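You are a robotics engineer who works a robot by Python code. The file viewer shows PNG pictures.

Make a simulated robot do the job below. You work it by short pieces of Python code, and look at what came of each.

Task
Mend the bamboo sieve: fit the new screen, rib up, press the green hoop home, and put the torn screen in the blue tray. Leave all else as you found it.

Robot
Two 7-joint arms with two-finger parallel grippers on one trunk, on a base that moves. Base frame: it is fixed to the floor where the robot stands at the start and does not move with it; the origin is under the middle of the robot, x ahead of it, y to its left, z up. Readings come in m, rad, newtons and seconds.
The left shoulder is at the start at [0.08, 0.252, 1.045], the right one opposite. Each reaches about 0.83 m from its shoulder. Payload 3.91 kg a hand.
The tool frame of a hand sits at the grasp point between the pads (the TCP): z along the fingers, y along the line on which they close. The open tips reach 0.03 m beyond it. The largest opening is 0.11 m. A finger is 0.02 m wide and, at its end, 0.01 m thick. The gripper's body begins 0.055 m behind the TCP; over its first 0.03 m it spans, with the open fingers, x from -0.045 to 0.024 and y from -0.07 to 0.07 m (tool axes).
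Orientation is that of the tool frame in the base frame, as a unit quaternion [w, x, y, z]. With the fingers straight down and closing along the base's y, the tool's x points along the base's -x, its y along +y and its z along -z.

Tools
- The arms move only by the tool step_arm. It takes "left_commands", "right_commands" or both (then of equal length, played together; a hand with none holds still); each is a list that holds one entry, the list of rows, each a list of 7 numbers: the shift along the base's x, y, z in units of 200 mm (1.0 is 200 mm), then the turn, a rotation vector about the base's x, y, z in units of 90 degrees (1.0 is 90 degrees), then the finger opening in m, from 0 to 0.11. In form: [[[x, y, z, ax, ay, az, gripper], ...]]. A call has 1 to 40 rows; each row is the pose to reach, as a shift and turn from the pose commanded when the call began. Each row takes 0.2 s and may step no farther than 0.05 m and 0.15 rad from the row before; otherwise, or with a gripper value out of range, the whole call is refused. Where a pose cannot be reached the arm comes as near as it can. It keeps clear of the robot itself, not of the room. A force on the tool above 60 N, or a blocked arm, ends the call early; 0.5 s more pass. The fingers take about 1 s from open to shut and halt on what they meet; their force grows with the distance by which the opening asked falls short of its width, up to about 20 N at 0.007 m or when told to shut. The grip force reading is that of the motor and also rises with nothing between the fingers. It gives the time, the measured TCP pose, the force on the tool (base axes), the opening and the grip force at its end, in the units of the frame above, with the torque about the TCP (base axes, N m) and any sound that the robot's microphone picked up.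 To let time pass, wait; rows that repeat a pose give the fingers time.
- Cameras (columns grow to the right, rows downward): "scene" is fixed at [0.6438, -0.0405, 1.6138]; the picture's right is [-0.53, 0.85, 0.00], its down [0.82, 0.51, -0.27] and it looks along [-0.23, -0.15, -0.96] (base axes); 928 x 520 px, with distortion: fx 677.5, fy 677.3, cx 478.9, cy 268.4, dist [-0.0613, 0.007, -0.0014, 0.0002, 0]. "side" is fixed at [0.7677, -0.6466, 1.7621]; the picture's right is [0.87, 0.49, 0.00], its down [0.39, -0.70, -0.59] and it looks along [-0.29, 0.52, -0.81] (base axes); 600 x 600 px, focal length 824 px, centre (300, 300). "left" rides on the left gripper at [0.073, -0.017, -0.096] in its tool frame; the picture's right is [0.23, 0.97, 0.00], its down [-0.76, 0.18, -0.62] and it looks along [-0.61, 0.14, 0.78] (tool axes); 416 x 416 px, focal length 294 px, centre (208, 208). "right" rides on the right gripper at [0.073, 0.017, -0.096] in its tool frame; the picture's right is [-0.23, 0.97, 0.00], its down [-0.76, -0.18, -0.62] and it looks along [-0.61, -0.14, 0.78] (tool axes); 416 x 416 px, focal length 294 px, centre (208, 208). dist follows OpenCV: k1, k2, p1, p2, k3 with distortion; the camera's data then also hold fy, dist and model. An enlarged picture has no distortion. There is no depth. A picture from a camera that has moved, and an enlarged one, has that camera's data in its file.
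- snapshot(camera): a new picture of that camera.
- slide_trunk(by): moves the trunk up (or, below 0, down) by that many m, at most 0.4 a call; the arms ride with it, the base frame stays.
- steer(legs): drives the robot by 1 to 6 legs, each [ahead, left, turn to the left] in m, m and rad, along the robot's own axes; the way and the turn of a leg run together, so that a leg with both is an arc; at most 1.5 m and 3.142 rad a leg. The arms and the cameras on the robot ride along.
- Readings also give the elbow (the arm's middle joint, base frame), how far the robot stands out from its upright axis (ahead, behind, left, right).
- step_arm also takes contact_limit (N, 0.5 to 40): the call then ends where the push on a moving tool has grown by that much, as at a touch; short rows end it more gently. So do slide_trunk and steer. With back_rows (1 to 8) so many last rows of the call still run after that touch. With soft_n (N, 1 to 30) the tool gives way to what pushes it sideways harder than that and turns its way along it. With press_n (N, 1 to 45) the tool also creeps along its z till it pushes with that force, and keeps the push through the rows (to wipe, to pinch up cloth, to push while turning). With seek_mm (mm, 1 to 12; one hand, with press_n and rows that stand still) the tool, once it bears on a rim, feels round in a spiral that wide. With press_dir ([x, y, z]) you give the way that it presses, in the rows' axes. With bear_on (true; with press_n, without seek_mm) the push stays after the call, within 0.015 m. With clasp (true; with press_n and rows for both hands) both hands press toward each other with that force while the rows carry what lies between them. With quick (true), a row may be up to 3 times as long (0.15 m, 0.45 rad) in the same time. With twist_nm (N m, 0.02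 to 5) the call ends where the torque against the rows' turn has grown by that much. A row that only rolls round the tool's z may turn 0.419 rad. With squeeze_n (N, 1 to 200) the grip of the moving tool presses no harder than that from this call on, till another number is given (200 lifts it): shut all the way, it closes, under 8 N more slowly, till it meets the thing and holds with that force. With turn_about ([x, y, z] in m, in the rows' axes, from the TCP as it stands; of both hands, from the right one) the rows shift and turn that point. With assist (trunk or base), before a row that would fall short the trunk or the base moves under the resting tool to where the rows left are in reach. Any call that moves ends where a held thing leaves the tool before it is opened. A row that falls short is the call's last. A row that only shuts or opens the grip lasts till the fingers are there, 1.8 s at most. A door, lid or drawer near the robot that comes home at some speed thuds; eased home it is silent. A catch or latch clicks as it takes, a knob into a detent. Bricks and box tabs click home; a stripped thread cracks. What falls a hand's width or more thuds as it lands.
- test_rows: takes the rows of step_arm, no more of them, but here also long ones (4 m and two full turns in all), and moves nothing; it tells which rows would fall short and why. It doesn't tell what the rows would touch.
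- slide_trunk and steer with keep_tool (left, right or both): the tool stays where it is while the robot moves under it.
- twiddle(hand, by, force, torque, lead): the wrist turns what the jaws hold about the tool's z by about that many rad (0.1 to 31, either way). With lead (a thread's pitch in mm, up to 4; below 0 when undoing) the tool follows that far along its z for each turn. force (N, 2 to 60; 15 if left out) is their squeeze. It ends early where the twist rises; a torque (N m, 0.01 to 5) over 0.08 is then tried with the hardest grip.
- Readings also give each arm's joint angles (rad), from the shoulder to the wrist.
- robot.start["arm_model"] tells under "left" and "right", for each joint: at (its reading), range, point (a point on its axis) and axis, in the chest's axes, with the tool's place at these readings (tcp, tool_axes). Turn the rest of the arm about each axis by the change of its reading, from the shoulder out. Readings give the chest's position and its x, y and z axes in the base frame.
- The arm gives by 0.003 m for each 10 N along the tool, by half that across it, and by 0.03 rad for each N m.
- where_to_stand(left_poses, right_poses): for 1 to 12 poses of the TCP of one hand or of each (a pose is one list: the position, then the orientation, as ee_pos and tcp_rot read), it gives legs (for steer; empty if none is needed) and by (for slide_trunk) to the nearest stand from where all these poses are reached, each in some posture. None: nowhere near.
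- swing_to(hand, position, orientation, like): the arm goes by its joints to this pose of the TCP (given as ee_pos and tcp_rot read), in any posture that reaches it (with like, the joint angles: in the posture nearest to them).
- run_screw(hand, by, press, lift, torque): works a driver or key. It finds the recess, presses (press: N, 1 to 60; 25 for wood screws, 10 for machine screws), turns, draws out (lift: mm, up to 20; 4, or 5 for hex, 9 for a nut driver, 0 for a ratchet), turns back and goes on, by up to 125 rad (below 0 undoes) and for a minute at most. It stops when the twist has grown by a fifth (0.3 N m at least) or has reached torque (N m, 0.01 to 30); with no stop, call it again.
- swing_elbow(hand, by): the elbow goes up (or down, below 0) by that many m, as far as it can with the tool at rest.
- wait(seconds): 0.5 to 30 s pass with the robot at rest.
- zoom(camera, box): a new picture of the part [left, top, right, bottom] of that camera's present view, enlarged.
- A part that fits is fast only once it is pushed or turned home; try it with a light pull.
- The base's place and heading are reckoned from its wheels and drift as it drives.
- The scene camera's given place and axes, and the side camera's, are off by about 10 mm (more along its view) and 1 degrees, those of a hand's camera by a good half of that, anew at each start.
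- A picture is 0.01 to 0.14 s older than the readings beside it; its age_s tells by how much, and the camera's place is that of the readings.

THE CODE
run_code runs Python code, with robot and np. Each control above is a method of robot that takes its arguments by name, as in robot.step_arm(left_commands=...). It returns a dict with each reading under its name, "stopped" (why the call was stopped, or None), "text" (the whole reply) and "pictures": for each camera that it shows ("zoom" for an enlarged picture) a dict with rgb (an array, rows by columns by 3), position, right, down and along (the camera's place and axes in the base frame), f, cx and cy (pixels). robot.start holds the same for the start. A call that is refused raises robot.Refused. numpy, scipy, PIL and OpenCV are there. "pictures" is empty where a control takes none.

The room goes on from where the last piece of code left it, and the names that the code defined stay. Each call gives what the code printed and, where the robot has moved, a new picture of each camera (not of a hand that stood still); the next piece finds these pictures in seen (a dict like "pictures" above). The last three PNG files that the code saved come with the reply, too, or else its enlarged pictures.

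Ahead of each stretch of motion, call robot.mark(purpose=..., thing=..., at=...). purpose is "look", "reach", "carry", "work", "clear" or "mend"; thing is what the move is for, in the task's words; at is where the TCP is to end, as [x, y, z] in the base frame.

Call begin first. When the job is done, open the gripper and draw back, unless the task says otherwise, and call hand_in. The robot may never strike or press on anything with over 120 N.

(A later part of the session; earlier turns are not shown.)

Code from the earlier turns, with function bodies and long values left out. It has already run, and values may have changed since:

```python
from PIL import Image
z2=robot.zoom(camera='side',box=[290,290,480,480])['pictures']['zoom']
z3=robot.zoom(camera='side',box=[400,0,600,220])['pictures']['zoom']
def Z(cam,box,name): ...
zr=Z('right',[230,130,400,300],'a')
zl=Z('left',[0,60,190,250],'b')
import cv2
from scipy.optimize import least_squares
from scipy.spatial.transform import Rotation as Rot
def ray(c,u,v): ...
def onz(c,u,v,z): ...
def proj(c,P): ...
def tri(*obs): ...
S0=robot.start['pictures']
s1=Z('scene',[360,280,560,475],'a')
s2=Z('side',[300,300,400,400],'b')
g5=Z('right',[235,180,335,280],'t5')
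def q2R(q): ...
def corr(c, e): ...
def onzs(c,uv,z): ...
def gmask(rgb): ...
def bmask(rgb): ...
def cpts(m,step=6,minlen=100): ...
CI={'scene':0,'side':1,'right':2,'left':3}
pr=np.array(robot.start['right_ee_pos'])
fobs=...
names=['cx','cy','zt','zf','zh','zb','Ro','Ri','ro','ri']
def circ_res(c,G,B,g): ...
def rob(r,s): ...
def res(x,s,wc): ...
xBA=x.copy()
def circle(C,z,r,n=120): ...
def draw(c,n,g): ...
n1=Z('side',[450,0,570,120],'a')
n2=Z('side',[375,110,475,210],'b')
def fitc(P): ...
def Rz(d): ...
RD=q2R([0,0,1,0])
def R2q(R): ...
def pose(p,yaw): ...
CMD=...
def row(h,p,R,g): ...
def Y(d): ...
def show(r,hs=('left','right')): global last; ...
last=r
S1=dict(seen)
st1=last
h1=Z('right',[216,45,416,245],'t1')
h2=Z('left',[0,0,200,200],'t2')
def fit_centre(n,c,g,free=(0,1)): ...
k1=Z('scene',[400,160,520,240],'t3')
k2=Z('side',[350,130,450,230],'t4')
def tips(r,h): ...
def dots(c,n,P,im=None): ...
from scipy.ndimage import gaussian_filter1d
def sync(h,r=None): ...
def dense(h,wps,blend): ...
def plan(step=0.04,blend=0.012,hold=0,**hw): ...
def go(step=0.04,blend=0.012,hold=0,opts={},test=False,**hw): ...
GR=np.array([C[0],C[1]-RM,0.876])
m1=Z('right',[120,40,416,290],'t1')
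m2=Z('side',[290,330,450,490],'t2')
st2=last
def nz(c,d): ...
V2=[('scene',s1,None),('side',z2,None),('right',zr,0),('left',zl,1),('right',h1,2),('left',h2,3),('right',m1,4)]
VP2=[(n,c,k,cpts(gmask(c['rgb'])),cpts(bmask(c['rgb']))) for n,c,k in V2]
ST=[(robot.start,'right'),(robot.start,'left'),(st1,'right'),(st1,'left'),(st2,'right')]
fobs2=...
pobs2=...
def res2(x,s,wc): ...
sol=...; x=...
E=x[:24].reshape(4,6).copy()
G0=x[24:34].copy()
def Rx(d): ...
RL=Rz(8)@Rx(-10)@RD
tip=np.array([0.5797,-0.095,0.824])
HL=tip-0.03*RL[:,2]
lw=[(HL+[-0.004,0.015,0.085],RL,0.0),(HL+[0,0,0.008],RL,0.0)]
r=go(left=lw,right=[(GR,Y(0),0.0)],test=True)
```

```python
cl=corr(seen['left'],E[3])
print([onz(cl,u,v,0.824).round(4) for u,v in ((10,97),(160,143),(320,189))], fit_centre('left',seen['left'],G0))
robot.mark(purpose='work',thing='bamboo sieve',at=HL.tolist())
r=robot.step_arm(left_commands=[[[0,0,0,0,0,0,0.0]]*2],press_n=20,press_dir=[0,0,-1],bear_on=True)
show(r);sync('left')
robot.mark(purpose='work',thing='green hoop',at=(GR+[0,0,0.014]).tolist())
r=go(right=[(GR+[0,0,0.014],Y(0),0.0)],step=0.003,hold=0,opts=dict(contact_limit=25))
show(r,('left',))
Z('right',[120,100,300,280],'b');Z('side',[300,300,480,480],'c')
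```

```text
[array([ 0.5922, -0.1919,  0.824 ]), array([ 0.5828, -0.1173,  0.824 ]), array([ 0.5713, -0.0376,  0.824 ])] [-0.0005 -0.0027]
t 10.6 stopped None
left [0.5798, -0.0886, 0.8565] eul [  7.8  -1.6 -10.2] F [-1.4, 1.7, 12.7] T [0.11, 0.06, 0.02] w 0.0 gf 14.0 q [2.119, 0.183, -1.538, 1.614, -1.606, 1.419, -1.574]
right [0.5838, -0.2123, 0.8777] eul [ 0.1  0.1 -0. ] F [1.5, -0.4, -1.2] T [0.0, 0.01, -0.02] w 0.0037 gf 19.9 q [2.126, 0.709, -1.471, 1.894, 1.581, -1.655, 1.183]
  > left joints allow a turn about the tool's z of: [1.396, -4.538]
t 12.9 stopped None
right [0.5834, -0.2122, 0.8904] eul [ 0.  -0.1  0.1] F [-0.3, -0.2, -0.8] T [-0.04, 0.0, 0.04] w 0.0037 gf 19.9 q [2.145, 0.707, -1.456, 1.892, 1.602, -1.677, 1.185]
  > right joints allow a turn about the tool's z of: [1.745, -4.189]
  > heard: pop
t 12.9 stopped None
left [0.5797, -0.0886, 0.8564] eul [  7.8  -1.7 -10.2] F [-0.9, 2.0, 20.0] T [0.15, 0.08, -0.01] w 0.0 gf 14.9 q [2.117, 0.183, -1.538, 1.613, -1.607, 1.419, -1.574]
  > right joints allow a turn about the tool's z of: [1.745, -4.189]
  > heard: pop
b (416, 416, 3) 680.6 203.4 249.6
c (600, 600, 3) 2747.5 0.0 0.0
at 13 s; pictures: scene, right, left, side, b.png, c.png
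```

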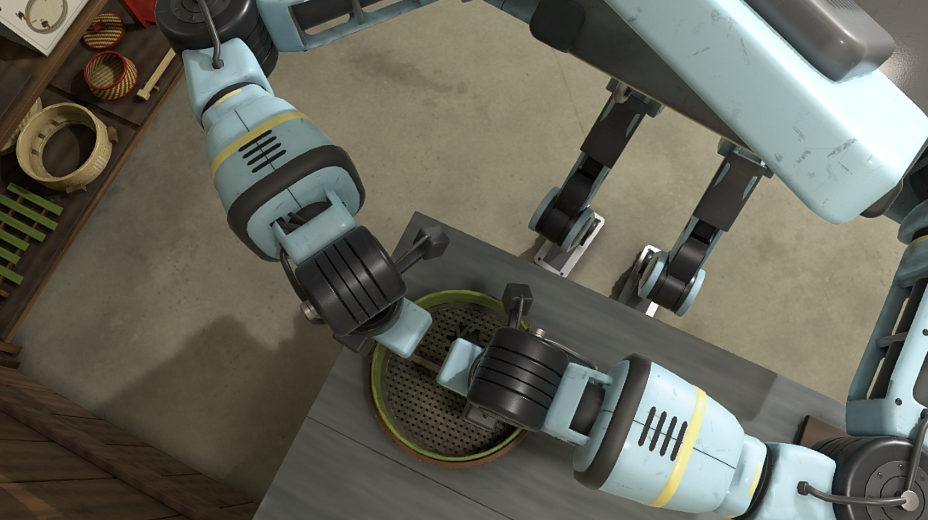

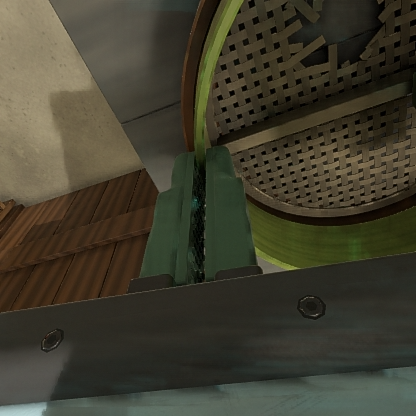

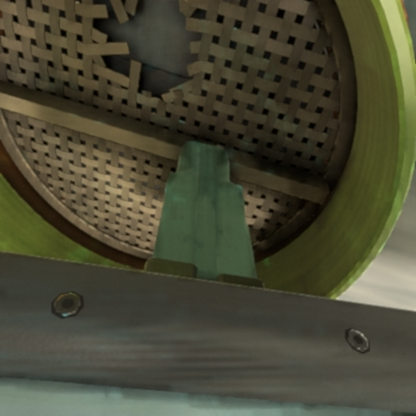

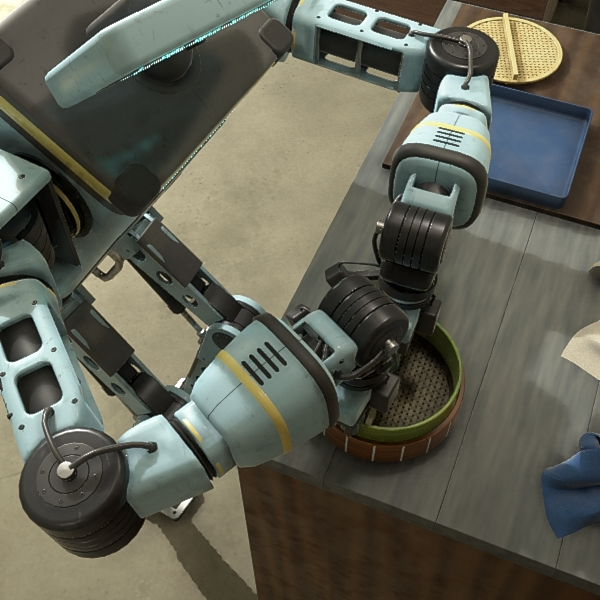

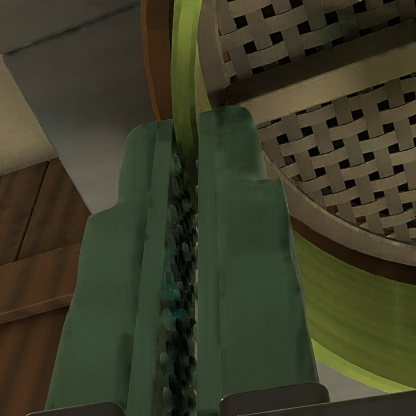

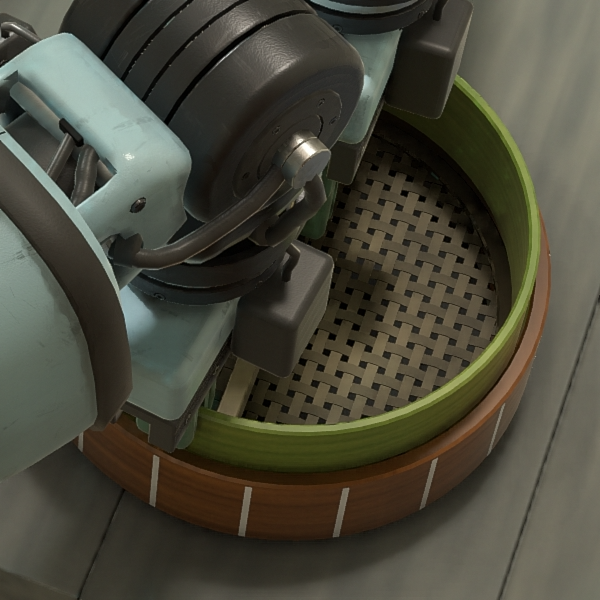

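```python
from scipy.interpolate import PchipInterpolator
def kplan(**hk):
    N=max(k[-1][0] for k in hk.values());out={}
    for h,ks in hk.items():
        T=[-1,0]+[k[0] for k in ks]+[N+1]
        V=[row(h,CMD[h]['p'],CMD[h]['R'],CMD[h]['g'])]*2+[row(h,*k[1:]) for k in ks];V.append(V[-1])
        X=PchipInterpolator(T,np.array(V))(np.arange(0,N+1));X[:,6]=np.clip(X[:,6],0,0.11)
        d=np.diff(X,axis=0);print(h,'max step',(np.linalg.norm(d[:,:3],axis=1).max()*0.2).round(4),(np.linalg.norm(d[:,3:6],axis=1).max()*np.pi/2).round(3))
        out[h+'_commands']=[X[1:].tolist()]
    return out
def kgo(opts={},test=True,**hk):
    a=kplan(**hk)
    if test:
        t=robot.test_rows(**a)['text']
        if 'every row' not in t: raise RuntimeError(t)
    r=robot.step_arm(**a,**opts);show(r,tuple(hk))
    for h,ks in hk.items():
        CMD[h]['g']=ks[-1][3]
        if r['stopped']: sync(h,r)
        else: CMD[h]['p']=np.array(ks[-1][1],float);CMD[h]['R']=ks[-1][2]
    return r
sync('left')
PARK=np.array([0.56,-0.45,0.93])
robot.mark(purpose='carry',thing='green hoop',at=PARK.tolist())
r=kgo(left=[(5,[0.577,-0.065,0.965],Rz(12)@Rx(-6)@RD,0.0),(13,[0.582,-0.105,0.955],Y(66),0.03),(19,[0.583,-0.120,0.885],Y(98),0.03)],
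      right=[(2,GR+[0,0,0.02],Y(0),0.0),(6,GR+[0,0,0.05],Y(0),0.0),(14,PARK,Y(0),0.0)])
a1=Z('left',[60,40,330,310],'a');a2=Z('side',[290,290,480,480],'b')
```

```text
left max step 0.0329 0.149
right max step 0.0438 0.0
t 17.9 stopped None
left [0.5821, -0.1207, 0.8732] eul [97.9  0.6 -0.4] F [-0.1, -0.2, 0.0] T [0.0, -0.01, 0.02] w 0.0288 gf 0.1 q [2.246, -0.016, -1.628, 1.382, -1.456, 1.525, -0.044]
right [0.5577, -0.4503, 0.9325] eul [0.  0.  0.1] F [0.8, -0.4, -0.2] T [-0.06, -0.01, 0.0] w 0.0037 gf 19.6 q [2.166, 1.262, -1.351, 1.869, 1.646, -1.792, 0.616]
  > left joints allow a turn about the tool's z of: [2.967, -3.142]
  > right joints allow a turn about the tool's z of: [2.269, -3.491]
a (416, 416, 3) 453.7 228.0 258.8
b (600, 600, 3) 2602.9 31.6 31.6
at 18 s; pictures: scene, right, left, side, a.png, b.png
```

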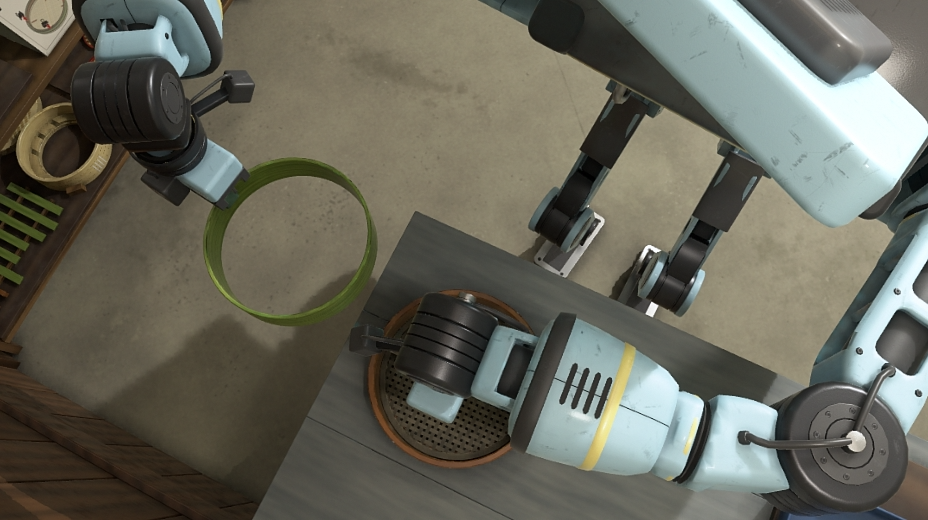

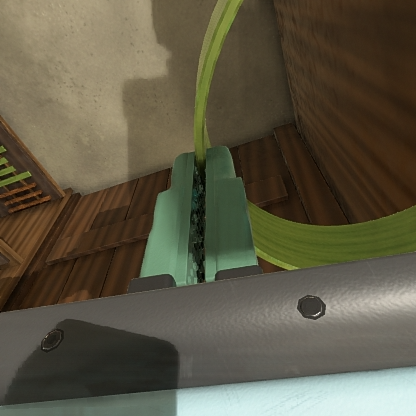

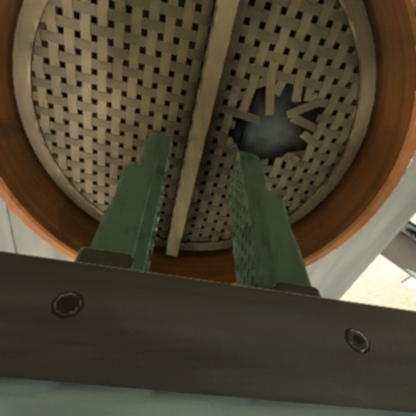

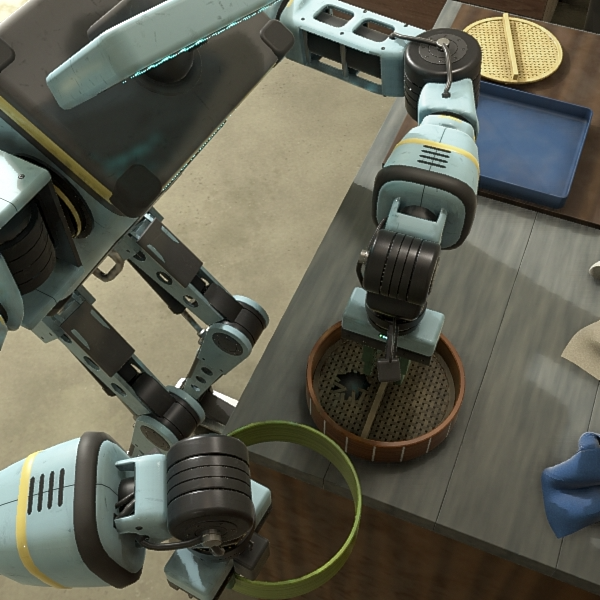

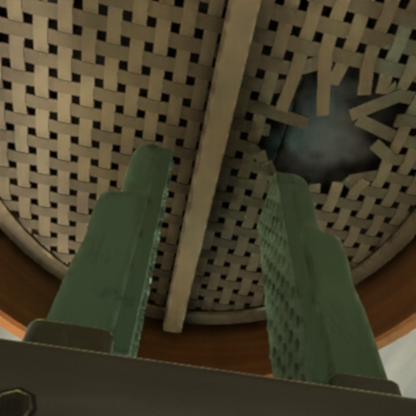

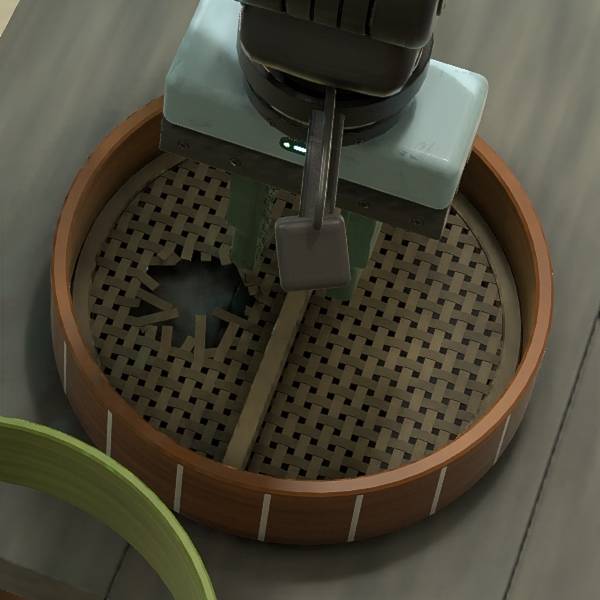

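```python
sync('left')
def fit_frame(n,c,g=None,dz=False):
    g=G0 if g is None else g
    B=cpts(bmask(c['rgb']),2);cc=corr(c,E[CI[n]])
    cx,cy,zt,zf,zh,zb,Ro,Ri,ro,ri=g
    def f(d,s):
        o=d[2] if dz else 0
        rr=lambda z,r: np.linalg.norm(onzs(cc,B,z+o)[:,:2]-d[:2],axis=1)-r
        a=np.minimum(rr(zf-0.0005,Ro),rr(zt+0.0005,Ro));b=np.maximum(rr(zf-0.0005,Ri-0.0003),rr(zb,ro+0.0005))
        return rob(np.where(abs(a)<abs(b),a,b),s)
    d=np.array([cx,cy,0][:3 if dz else 2])
    for s in (0.003,0.0015,0.0006): d=least_squares(f,d,args=(s,),x_scale=0.01).x
    return d.round(4)
a3=Z('scene',[360,280,560,475],'a')
print('side',fit_frame('side',a2),'before',fit_frame('side',z2),'scene',fit_frame('scene',a3),'before',fit_frame('scene',s1),'left',fit_frame('left',seen['left']),fit_frame('left',seen['left'],dz=True))
cl=corr(a1,E[3])
a=onz(cl,243,0,0.826);b=onz(cl,173,332,0.826);print(a,b,np.degrees(np.arctan2(*(b-a)[1::-1])))
print(Rot.from_matrix(CMD['left']['R']@Y(98).T).as_rotvec(degrees=True))
```

```text
a (518, 928, 3) 1783.3 514.1 -30.7
side [ 0.5841 -0.1212] before [ 0.5833 -0.1195] scene [ 0.5841 -0.1224] before [ 0.5836 -0.1194] left [ 0.585  -0.1207] [ 0.5845 -0.1199 -0.0022]
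[ 0.59216868 -0.167569    0.826     ] [ 0.57262556 -0.0356301   0.826     ] 98.42553263168521
[-0.3685072   0.62398001 -0.13471085]
at 18 s; pictures: a.png
```

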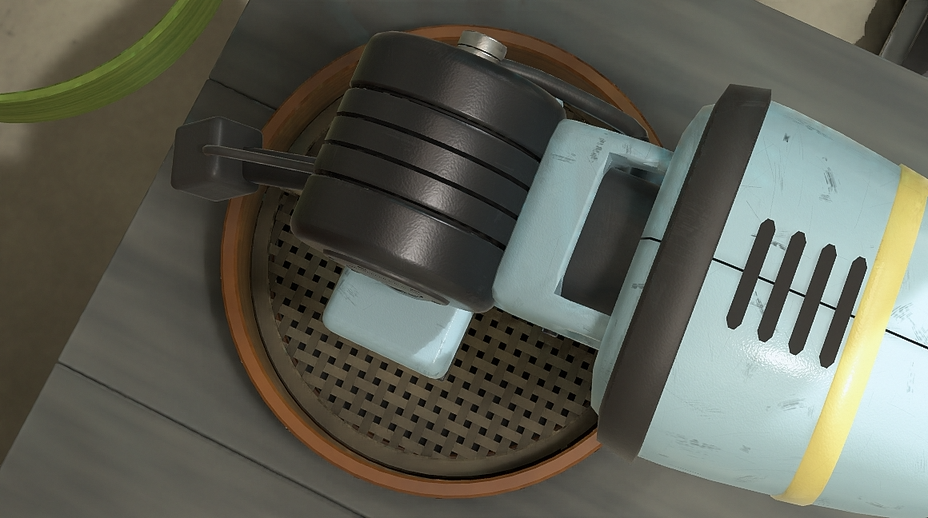

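```python
C=np.array([0.5843,-0.1217])
GL=np.array([C[0],C[1],0.8458])
robot.mark(purpose='reach',thing='torn screen',at=GL.tolist())
r=go(left=[(GL,Y(98.4),0.02)],step=0.012,opts=dict(contact_limit=6))
if not r['stopped']:
    r=go(left=[(GL,Y(98.4),0.0)],hold=1);rl=r
    o1=robot.snapshot(camera='left')['pictures']['left'];Image.fromarray(o1['rgb']).save('a.png')
    robot.mark(purpose='carry',thing='torn screen',at=[0.569,0.387,0.85])
    r=go(left=[(GL+[0,0,0.05],Y(98.4),0.0)],step=0.012)
    Z('side',[290,290,480,480],'b')
```

```text
t 19.6 stopped None
left [0.584, -0.121, 0.8477] eul [98.4 -0.3  0.2] F [0.3, 0.3, -0.2] T [-0.01, -0.01, -0.01] w 0.0192 gf 0.0 q [2.21, -0.024, -1.665, 1.375, -1.501, 1.491, -0.031]
  > left joints allow a turn about the tool's z of: [2.967, -2.967]
t 20.4 stopped None
left [0.584, -0.1211, 0.8478] eul [98.4 -0.3  0.2] F [0.3, 0.2, 1.0] T [0.01, 0.02, 0.02] w 0.0069 gf 20.0 q [2.21, -0.024, -1.665, 1.375, -1.501, 1.491, -0.031]
  > left joints allow a turn about the tool's z of: [2.967, -2.967]
t 21.8 stopped None
left [0.5852, -0.1208, 0.8978] eul [98.4 -0.4  0.1] F [-0.1, 0.8, -0.9] T [0.0, 0.0, 0.0] w 0.0068 gf 19.8 q [2.283, -0.023, -1.604, 1.367, -1.442, 1.564, -0.038]
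  > left joints allow a turn about the tool's z of: [2.967, -3.142]
b (600, 600, 3) 2602.9 31.6 31.6
at 22 s; pictures: scene, left, side, a.png, b.png
```

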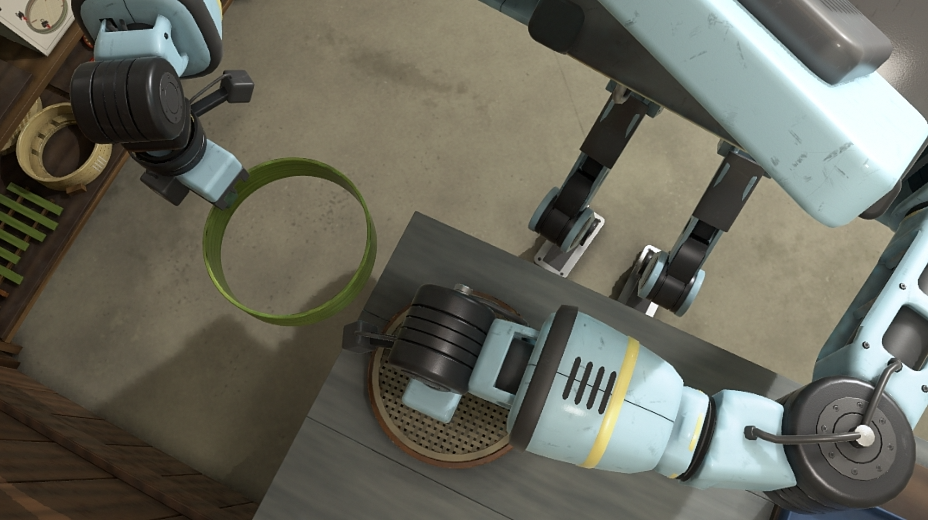

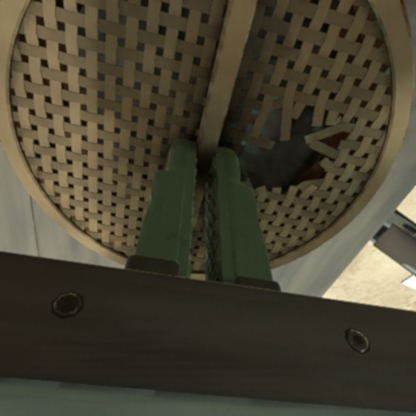

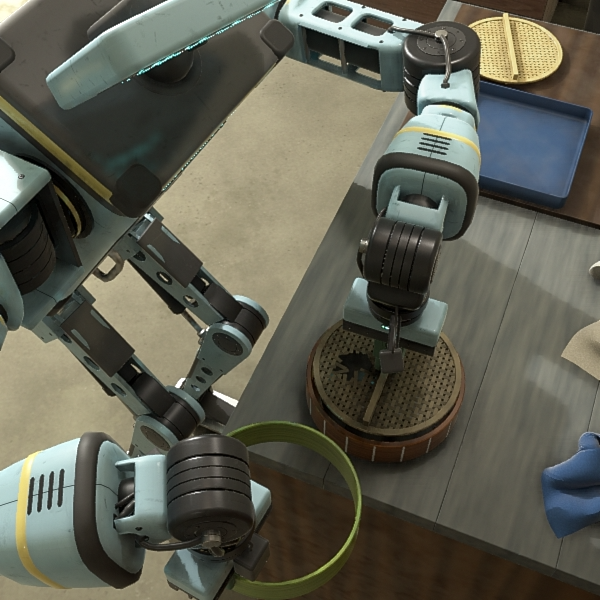

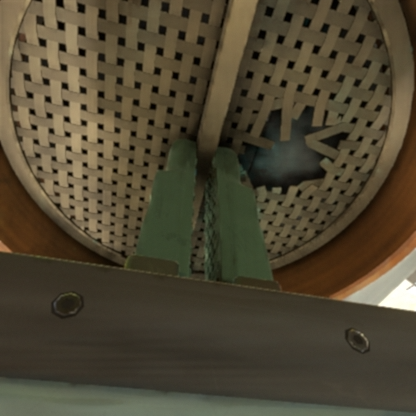

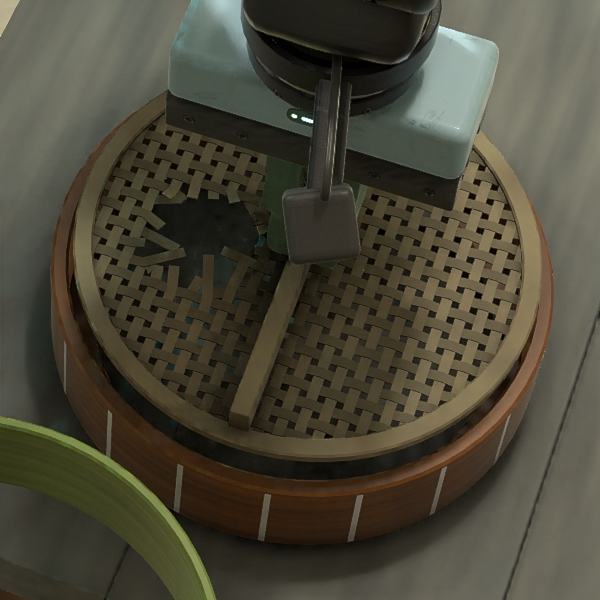

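```python
CMD['left']['p']+= [0.0003,0.0007,0.0018]
CMD['left']['R']=q2R(last['left_tcp_rot'])
cs=corr(z3,E[1]);cs0=corr(S0['side'],E[1]);cc0=corr(S0['scene'],E[0]);cl0=corr(S0['left'],E[3])
print('board corner',tri((corr(n2,E[1]),44,319),(cc0,808,415),(cl0,373,77)))
print('tray corner',tri((corr(n2,E[1]),331,300),(cc0,796,477),(cl0,352,147)))
for z in (0.838,0.845):
    T=np.array([onz(cs,u,v,z) for u,v in ((131,440),(232,211),(583,297),(509,545))]);print(T.round(3),T.mean(0))
TR=np.array([0.569,0.384])
r=go(left=[([0.58,0.0,0.915],Y(100),0.0),([TR[0],TR[1],0.905],Y(110),0.0)],step=0.045,test=True)
b1=Z('side',[410,40,600,230],'a');b2=Z('scene',[360,280,560,475],'b');b3=Z('side',[290,290,480,480],'c')
```

```text
board corner (array([0.4015, 0.2507, 0.8131]), [0.0028, 0.0021, 0.0023])
tray corner (array([0.4745, 0.262 , 0.8359]), [0.0088, 0.005, 0.0074])
[[0.473 0.268 0.838]
 [0.446 0.487 0.838]
 [0.664 0.515 0.838]
 [0.69  0.293 0.838]] [0.56852417 0.39084244 0.838     ]
[[0.475 0.261 0.845]
 [0.449 0.479 0.845]
 [0.665 0.506 0.845]
 [0.691 0.286 0.845]] [0.56995055 0.38281893 0.845     ]
t 24.9 stopped None
left [0.5706, 0.3851, 0.9044] eul [ 1.102e+02 -1.000e-01 -3.000e-01] F [1.0, 0.4, 0.0] T [0.03, 0.01, -0.01] w 0.0068 gf 19.9 q [2.309, 1.269, -1.611, 1.824, -1.492, 1.662, -0.663]
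  > left joints allow a turn about the tool's z of: [2.269, -3.665]
a (600, 600, 3) 2602.9 -347.4 821.1
b (518, 928, 3) 1783.3 514.1 -30.7
c (600, 600, 3) 2602.9 31.6 31.6
at 25 s; pictures: scene, left, side, a.png, b.png, c.png
```

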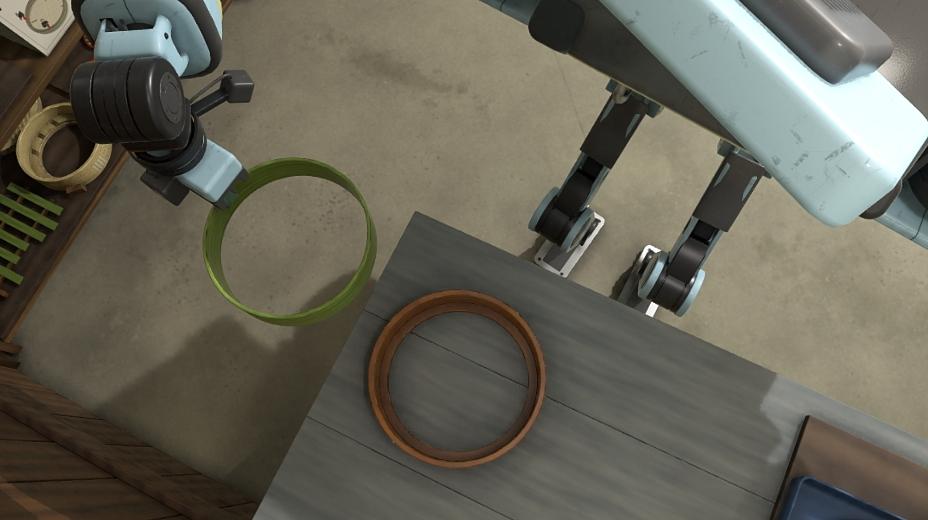

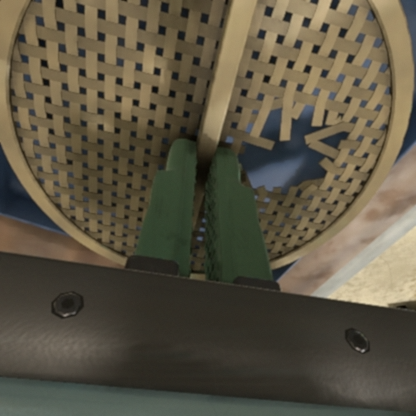

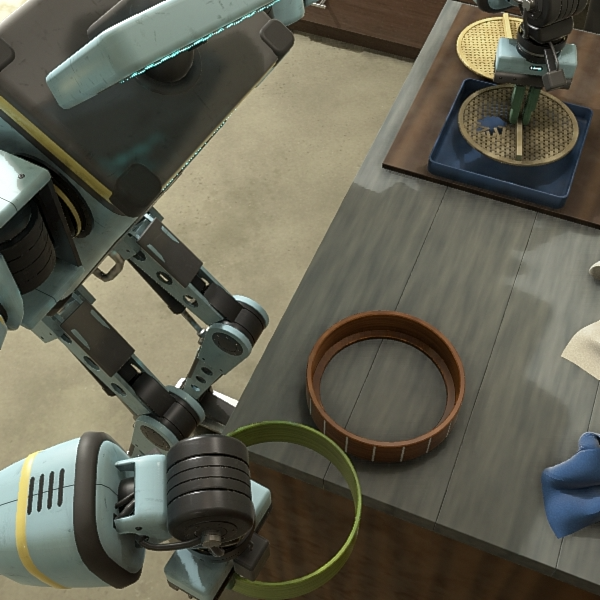

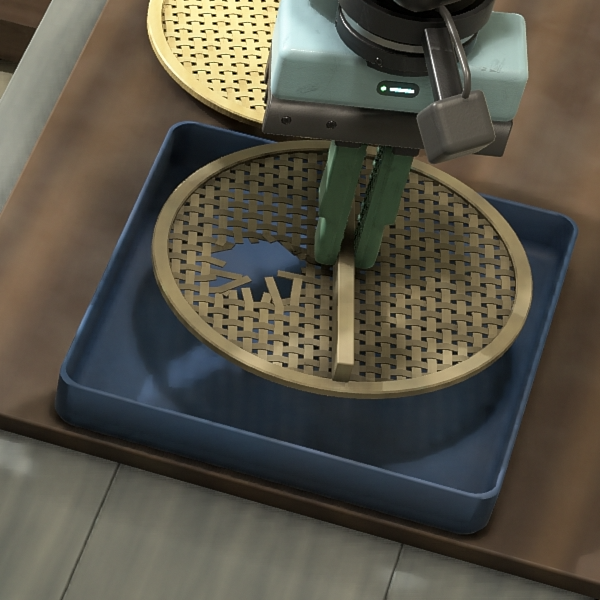

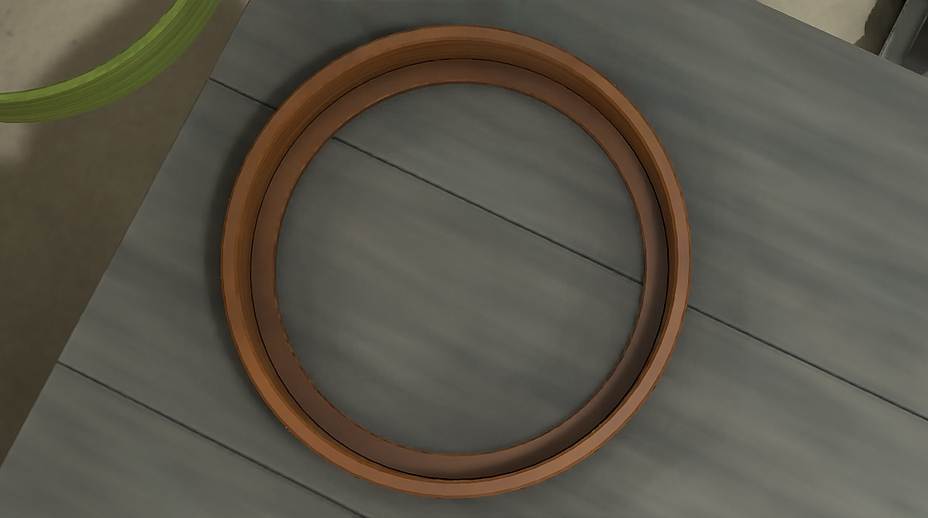

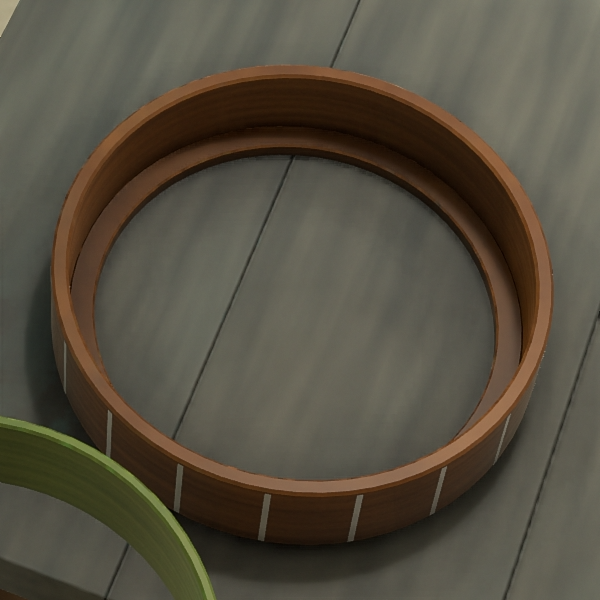

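```python
cb=corr(b1,E[1])
pts=np.array([(152,245),(165,200),(215,158),(280,140),(450,176),(505,222),(532,280),(515,337),(465,376),(380,393),(290,381),(215,343),(168,295)])
print(fitc(onzs(cb,pts,0.9047-0.0335)))
r=go(left=[([TR[0],TR[1]+0.001,0.846],Y(110),0.0)],step=0.005,opts=dict(contact_limit=3))
Z('side',[410,40,600,230],'a')
```

```text
(array([0.5724, 0.383 ]), np.float64(0.0935), np.float64(0.00086))
t 28.0 stopped stopped in row 13 (left hand): the force on the tool changed by as much as was asked; the commanded pose now lies on the row's line, as far along as the tool got
left [0.5702, 0.3848, 0.8561] eul [110.2   0.   -0.3] F [-0.3, 0.2, 0.2] T [0.03, -0.01, -0.01] w 0.0068 gf 19.9 q [2.208, 1.278, -1.637, 1.836, -1.553, 1.553, -0.663]
  > left joints allow a turn about the tool's z of: [2.269, -3.665]
  > stopped in row 13 (left hand): the force on the tool changed by as much as was asked; the commanded pose now lies on the row's line, as far along as the tool got
a (600, 600, 3) 2602.9 -347.4 821.1
at 28 s; pictures: scene, left, side, a.png
```

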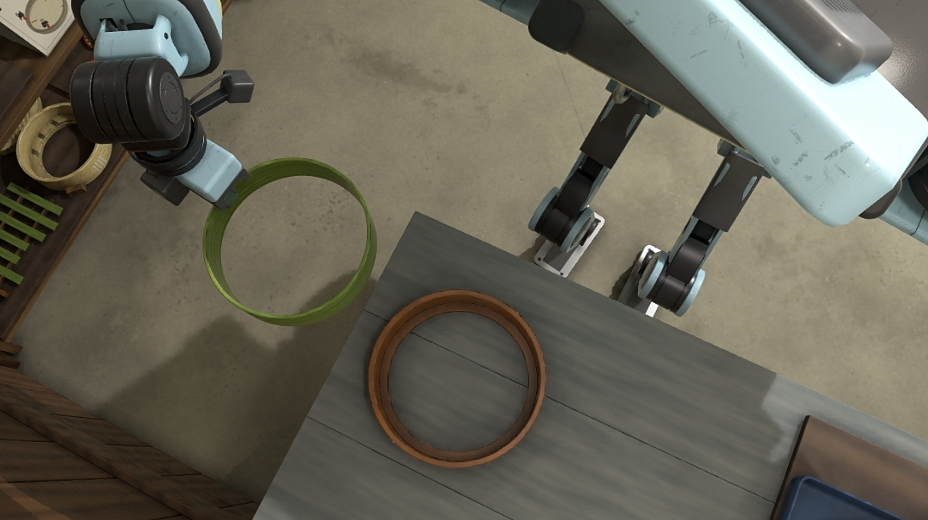

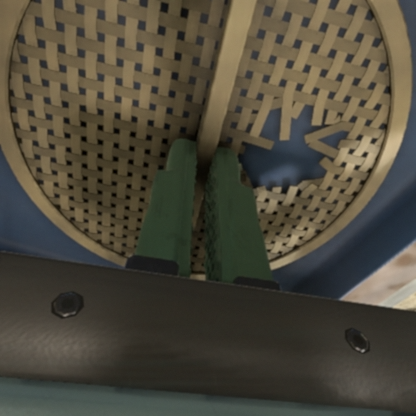

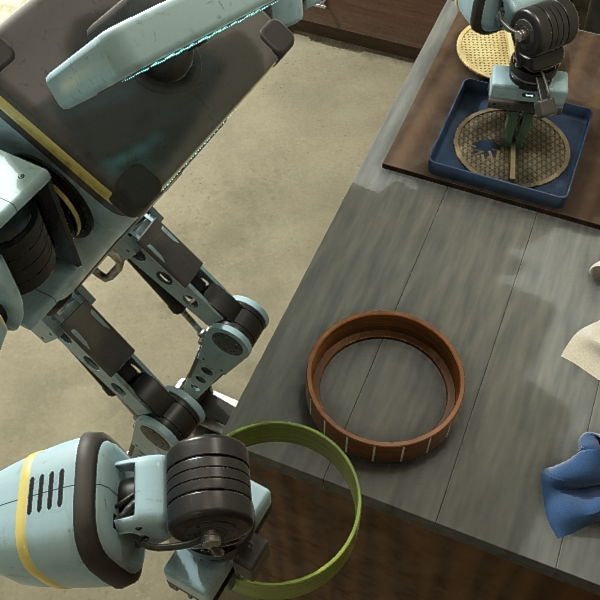

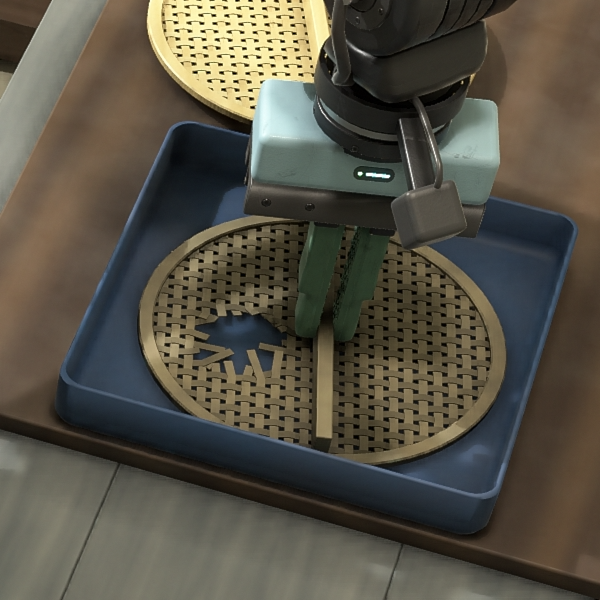

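```python
p0=CMD['left']['p'].copy()
robot.mark(purpose='clear',thing='torn screen',at=p0.tolist())
r=go(left=[(p0,CMD['left']['R'],0.03)])
robot.mark(purpose='reach',thing='new screen',at=[0.48,0.612,0.862])
r=go(left=[(p0+[0,0,0.075],Y(110),0.03),([0.484,0.602,0.935],Y(116),0.03),([0.482,0.606,0.915],Y(116),0.03)],test=True)
c1=robot.snapshot(camera='left')['pictures']['left'];st3=r
Image.fromarray(c1['rgb']).resize((832,832),Image.LANCZOS).save('a.png')
c2=Z('side',[450,0,570,120],'b')
```

```text
t 28.6 stopped None
left [0.5702, 0.3847, 0.8561] eul [110.2   0.   -0.3] F [0.6, -0.4, 0.3] T [-0.01, -0.02, 0.04] w 0.0297 gf 0.0 q [2.208, 1.278, -1.637, 1.838, -1.553, 1.553, -0.663]
  > left joints allow a turn about the tool's z of: [2.269, -3.665]
t 30.9 stopped None
left [0.4813, 0.6058, 0.9142] eul [1.159e+02 1.000e-01 1.000e-01] F [0.0, -0.7, 0.2] T [0.02, 0.01, -0.02] w 0.0297 gf 0.2 q [2.224, 1.616, -1.459, 1.52, -1.585, 1.754, -1.216]
  > left joints allow a turn about the tool's z of: [1.745, -4.189]
b (600, 600, 3) 4121.2 -750.0 1500.0
at 31 s; pictures: scene, left, side, a.png, b.png
```

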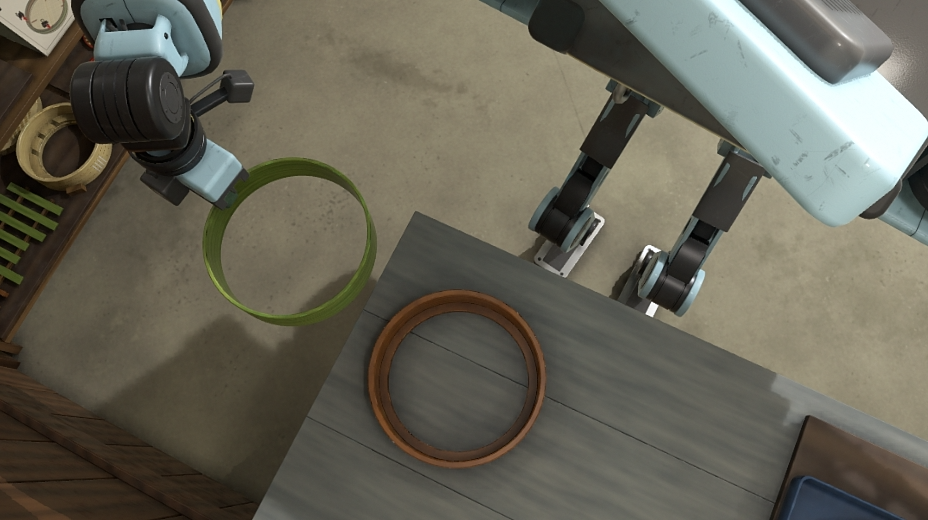

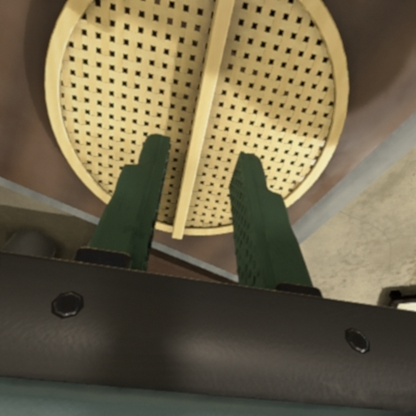

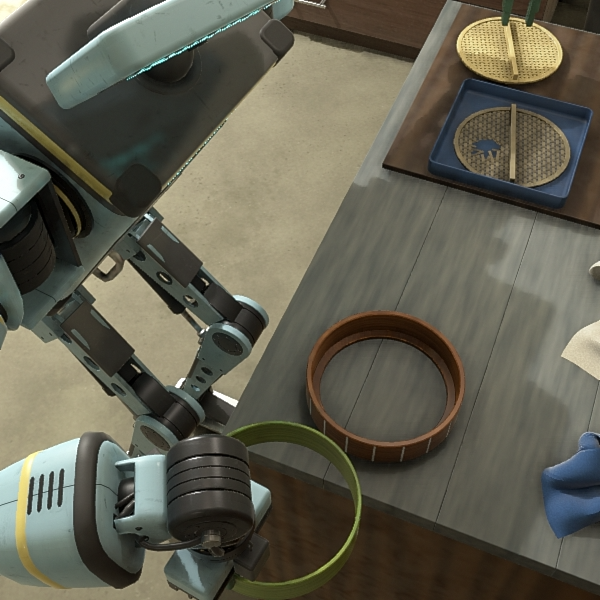

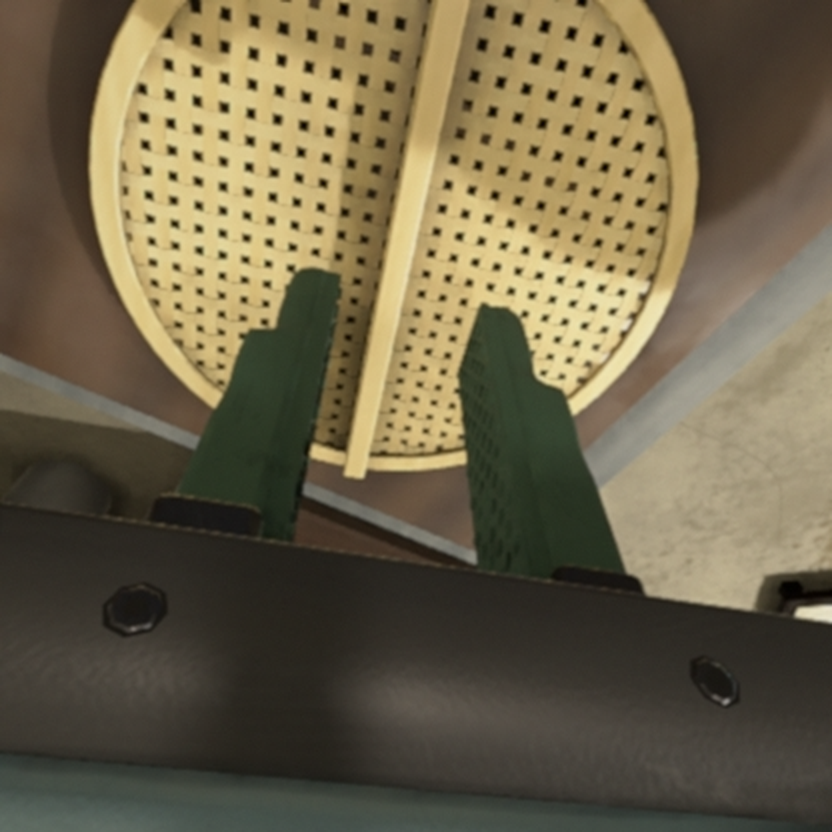

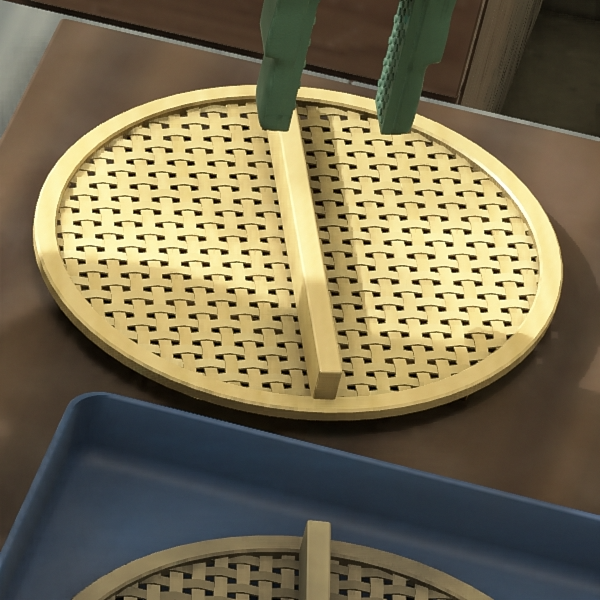

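```python
def edge_pts(c,n,Cc,z,r,sign,span=0.006,thr=8,ch=lambda im: im.astype(float).mean(2)):
    cc=corr(c,E[CI[n]]);g=ch(c['rgb']).astype(np.float32);H,W=g.shape;out=[]
    s=np.linspace(-span,span,61)
    for t in np.radians(np.arange(0,360,2)):
        P=np.stack([Cc[0]+(r+s)*np.cos(t),Cc[1]+(r+s)*np.sin(t),np.full(len(s),z)],1);uv=proj(cc,P)
        if uv.min()<1 or uv[:,0].max()>W-2 or uv[:,1].max()>H-2: continue
        v=cv2.remap(g,(uv[:,0]-0.5).astype(np.float32)[None],(uv[:,1]-0.5).astype(np.float32)[None],cv2.INTER_LINEAR)[0]
        d=sign*gaussian_filter1d(v,2,order=1);i=d.argmax()
        if 3<i<57 and d[i]*8>thr: out.append(uv[i])
    return np.array(out)
def fit_circ(c,n,uv,x0,fix):
    cc=corr(c,E[CI[n]]);x0=np.array(x0,float);fr=[i for i in range(4) if i not in fix]
    def f(d,s):
        x=x0.copy();x[fr]=d
        return rob(np.linalg.norm(onzs(cc,uv,x[2])[:,:2]-x[:2],axis=1)-x[3],s)
    d=x0[fr]
    for s in (0.003,0.001,0.0004): d=least_squares(f,d,args=(s,),x_scale=0.01).x
    x=x0.copy();x[fr]=d;return x.round(4),int((abs(f(d,0.0004))<1).sum()),len(uv)
man=np.array([(116,0),(97,75),(89,160),(99,245),(130,318),(175,378),(212,407),(330,462),(410,472),(455,468),(600,398),(650,335),(685,260),(698,175),(686,85),(646,0)])/2
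for rr_ in (0.093,0.0935,0.094): print('manual',fit_circ(c1,'left',man,[0.48,0.61,0.828,rr_],[3]))
x0=fit_circ(c1,'left',man,[0.48,0.61,0.828,0.0935],[3])[0]
uv=edge_pts(c1,'left',x0[:2],x0[2],x0[3],-1,0.003,30);print('auto',fit_circ(c1,'left',uv,x0,[3]))
uo=edge_pts(o1,'left',C,0.8145,0.0935,-1,0.003,8,ch=lambda im: im[...,1].astype(float))
print('old',fit_circ(o1,'left',uo,[C[0],C[1],0.8145,0.0935],[2]),fit_circ(o1,'left',uo,[C[0],C[1],0.8145,0.0935],[3]),rl['left_ee_pos'])
cc=corr(c1,E[3]);cn=corr(n1,E[1])
print('rib far end',tri((cc,177,238.5),(cn,279,66)))
a=onz(cc,226,0,x0[2]+0.012);b=onz(cc,177,238.5,x0[2]+0.012);print(a,b,np.degrees(np.arctan2(*(b-a)[1::-1])))
pts=np.array([(34,230),(45,180),(85,133),(150,100),(220,85),(340,90),(420,113),(490,155),(540,210),(562,270),(548,322),(500,367),(430,398),(330,412),(250,405),(170,381),(100,337),(55,288)])
print('side',fitc(onzs(cn,pts,x0[2])))
Image.fromarray(dots(c2,'side',tips(st3,'left'))).save('a.png')
print('frame',fit_frame('scene',b2),fit_frame('side',b3))
```

```text
manual (array([0.4785, 0.6144, 0.8268, 0.093 ]), 9, 16)
manual (array([0.4782, 0.6147, 0.8259, 0.0935]), 9, 16)
manual (array([0.478 , 0.6151, 0.8249, 0.094 ]), 9, 16)
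auto (array([0.4778, 0.6149, 0.8247, 0.0935]), 99, 99)
old (array([ 0.5853, -0.1223,  0.8145,  0.0925]), 66, 77) (array([ 0.5851, -0.1216,  0.8132,  0.0935]), 66, 77) [0.584, -0.1211, 0.8478]
rib far end (array([0.4445, 0.6833, 0.8472]), [0.0009, 0.0009])
[0.50976686 0.55154581 0.8379    ] [0.43886745 0.69176648 0.8379    ] 116.8224093431132
side (array([0.4809, 0.6167]), np.float64(0.0944), np.float64(0.00088))
frame [ 0.5842 -0.1222] [ 0.5841 -0.1215]
at 31 s; pictures: a.png
```

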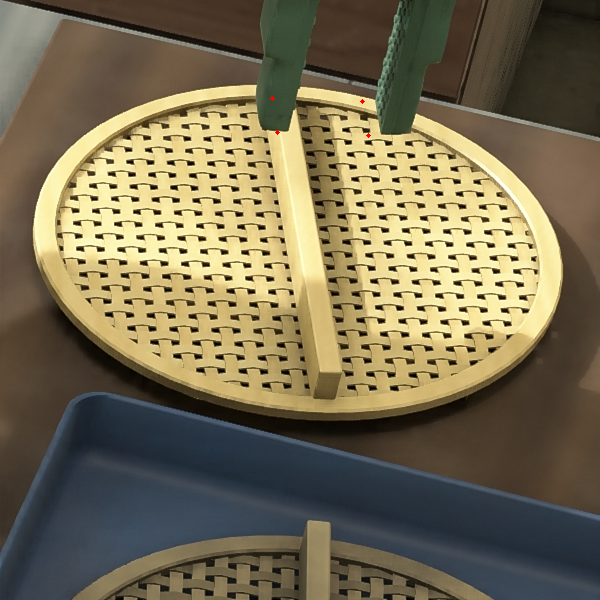

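```python
GN=np.array([0.4777,0.6147,0.859])
r=go(left=[(GN+[0,0,0.03],Y(116.7),0.024),(GN,Y(116.7),0.022)],step=0.012,blend=0.005,opts=dict(contact_limit=5))
if not r['stopped']:
    r=go(left=[(GN,Y(116.7),0.0)],hold=1);rn=r
    o2=robot.snapshot(camera='left')['pictures']['left']
    un=edge_pts(o2,'left',GN[:2],0.825,0.0935,-1,0.004,30)
    xn=fit_circ(o2,'left',un,[GN[0],GN[1],0.825,0.0935],[3]);print(xn)
    print('in tool: new',q2R(rn['left_tcp_rot']).T@(xn[0][:3]-rn['left_ee_pos']),'old',q2R(rl['left_tcp_rot']).T@(np.array([0.5851,-0.1216,0.8132])-rl['left_ee_pos']))
    Image.fromarray(np.hstack([o1['rgb'],o2['rgb']])).save('a.png')
```

```text
t 33.9 stopped None
left [0.4771, 0.614, 0.8573] eul [1.168e+02 1.000e-01 2.000e-01] F [0.3, 0.1, 1.1] T [-0.01, 0.01, 0.03] w 0.021 gf 0.1 q [2.119, 1.639, -1.531, 1.517, -1.571, 1.581, -1.225]
  > left joints allow a turn about the tool's z of: [1.745, -4.189]
t 34.9 stopped None
left [0.4771, 0.614, 0.8574] eul [116.8   0.    0.2] F [0.0, 0.5, 0.6] T [0.01, -0.03, -0.01] w 0.0069 gf 20.1 q [2.121, 1.639, -1.531, 1.518, -1.571, 1.581, -1.223]
  > left joints allow a turn about the tool's z of: [1.745, -4.189]
(array([0.476 , 0.6144, 0.8245, 0.0935]), 58, 63)
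in tool: new [-0.00076271  0.00082284  0.03290169] old [ 0.00073777 -0.00081346  0.03460367]
at 35 s; pictures: scene, left, side, a.png
```

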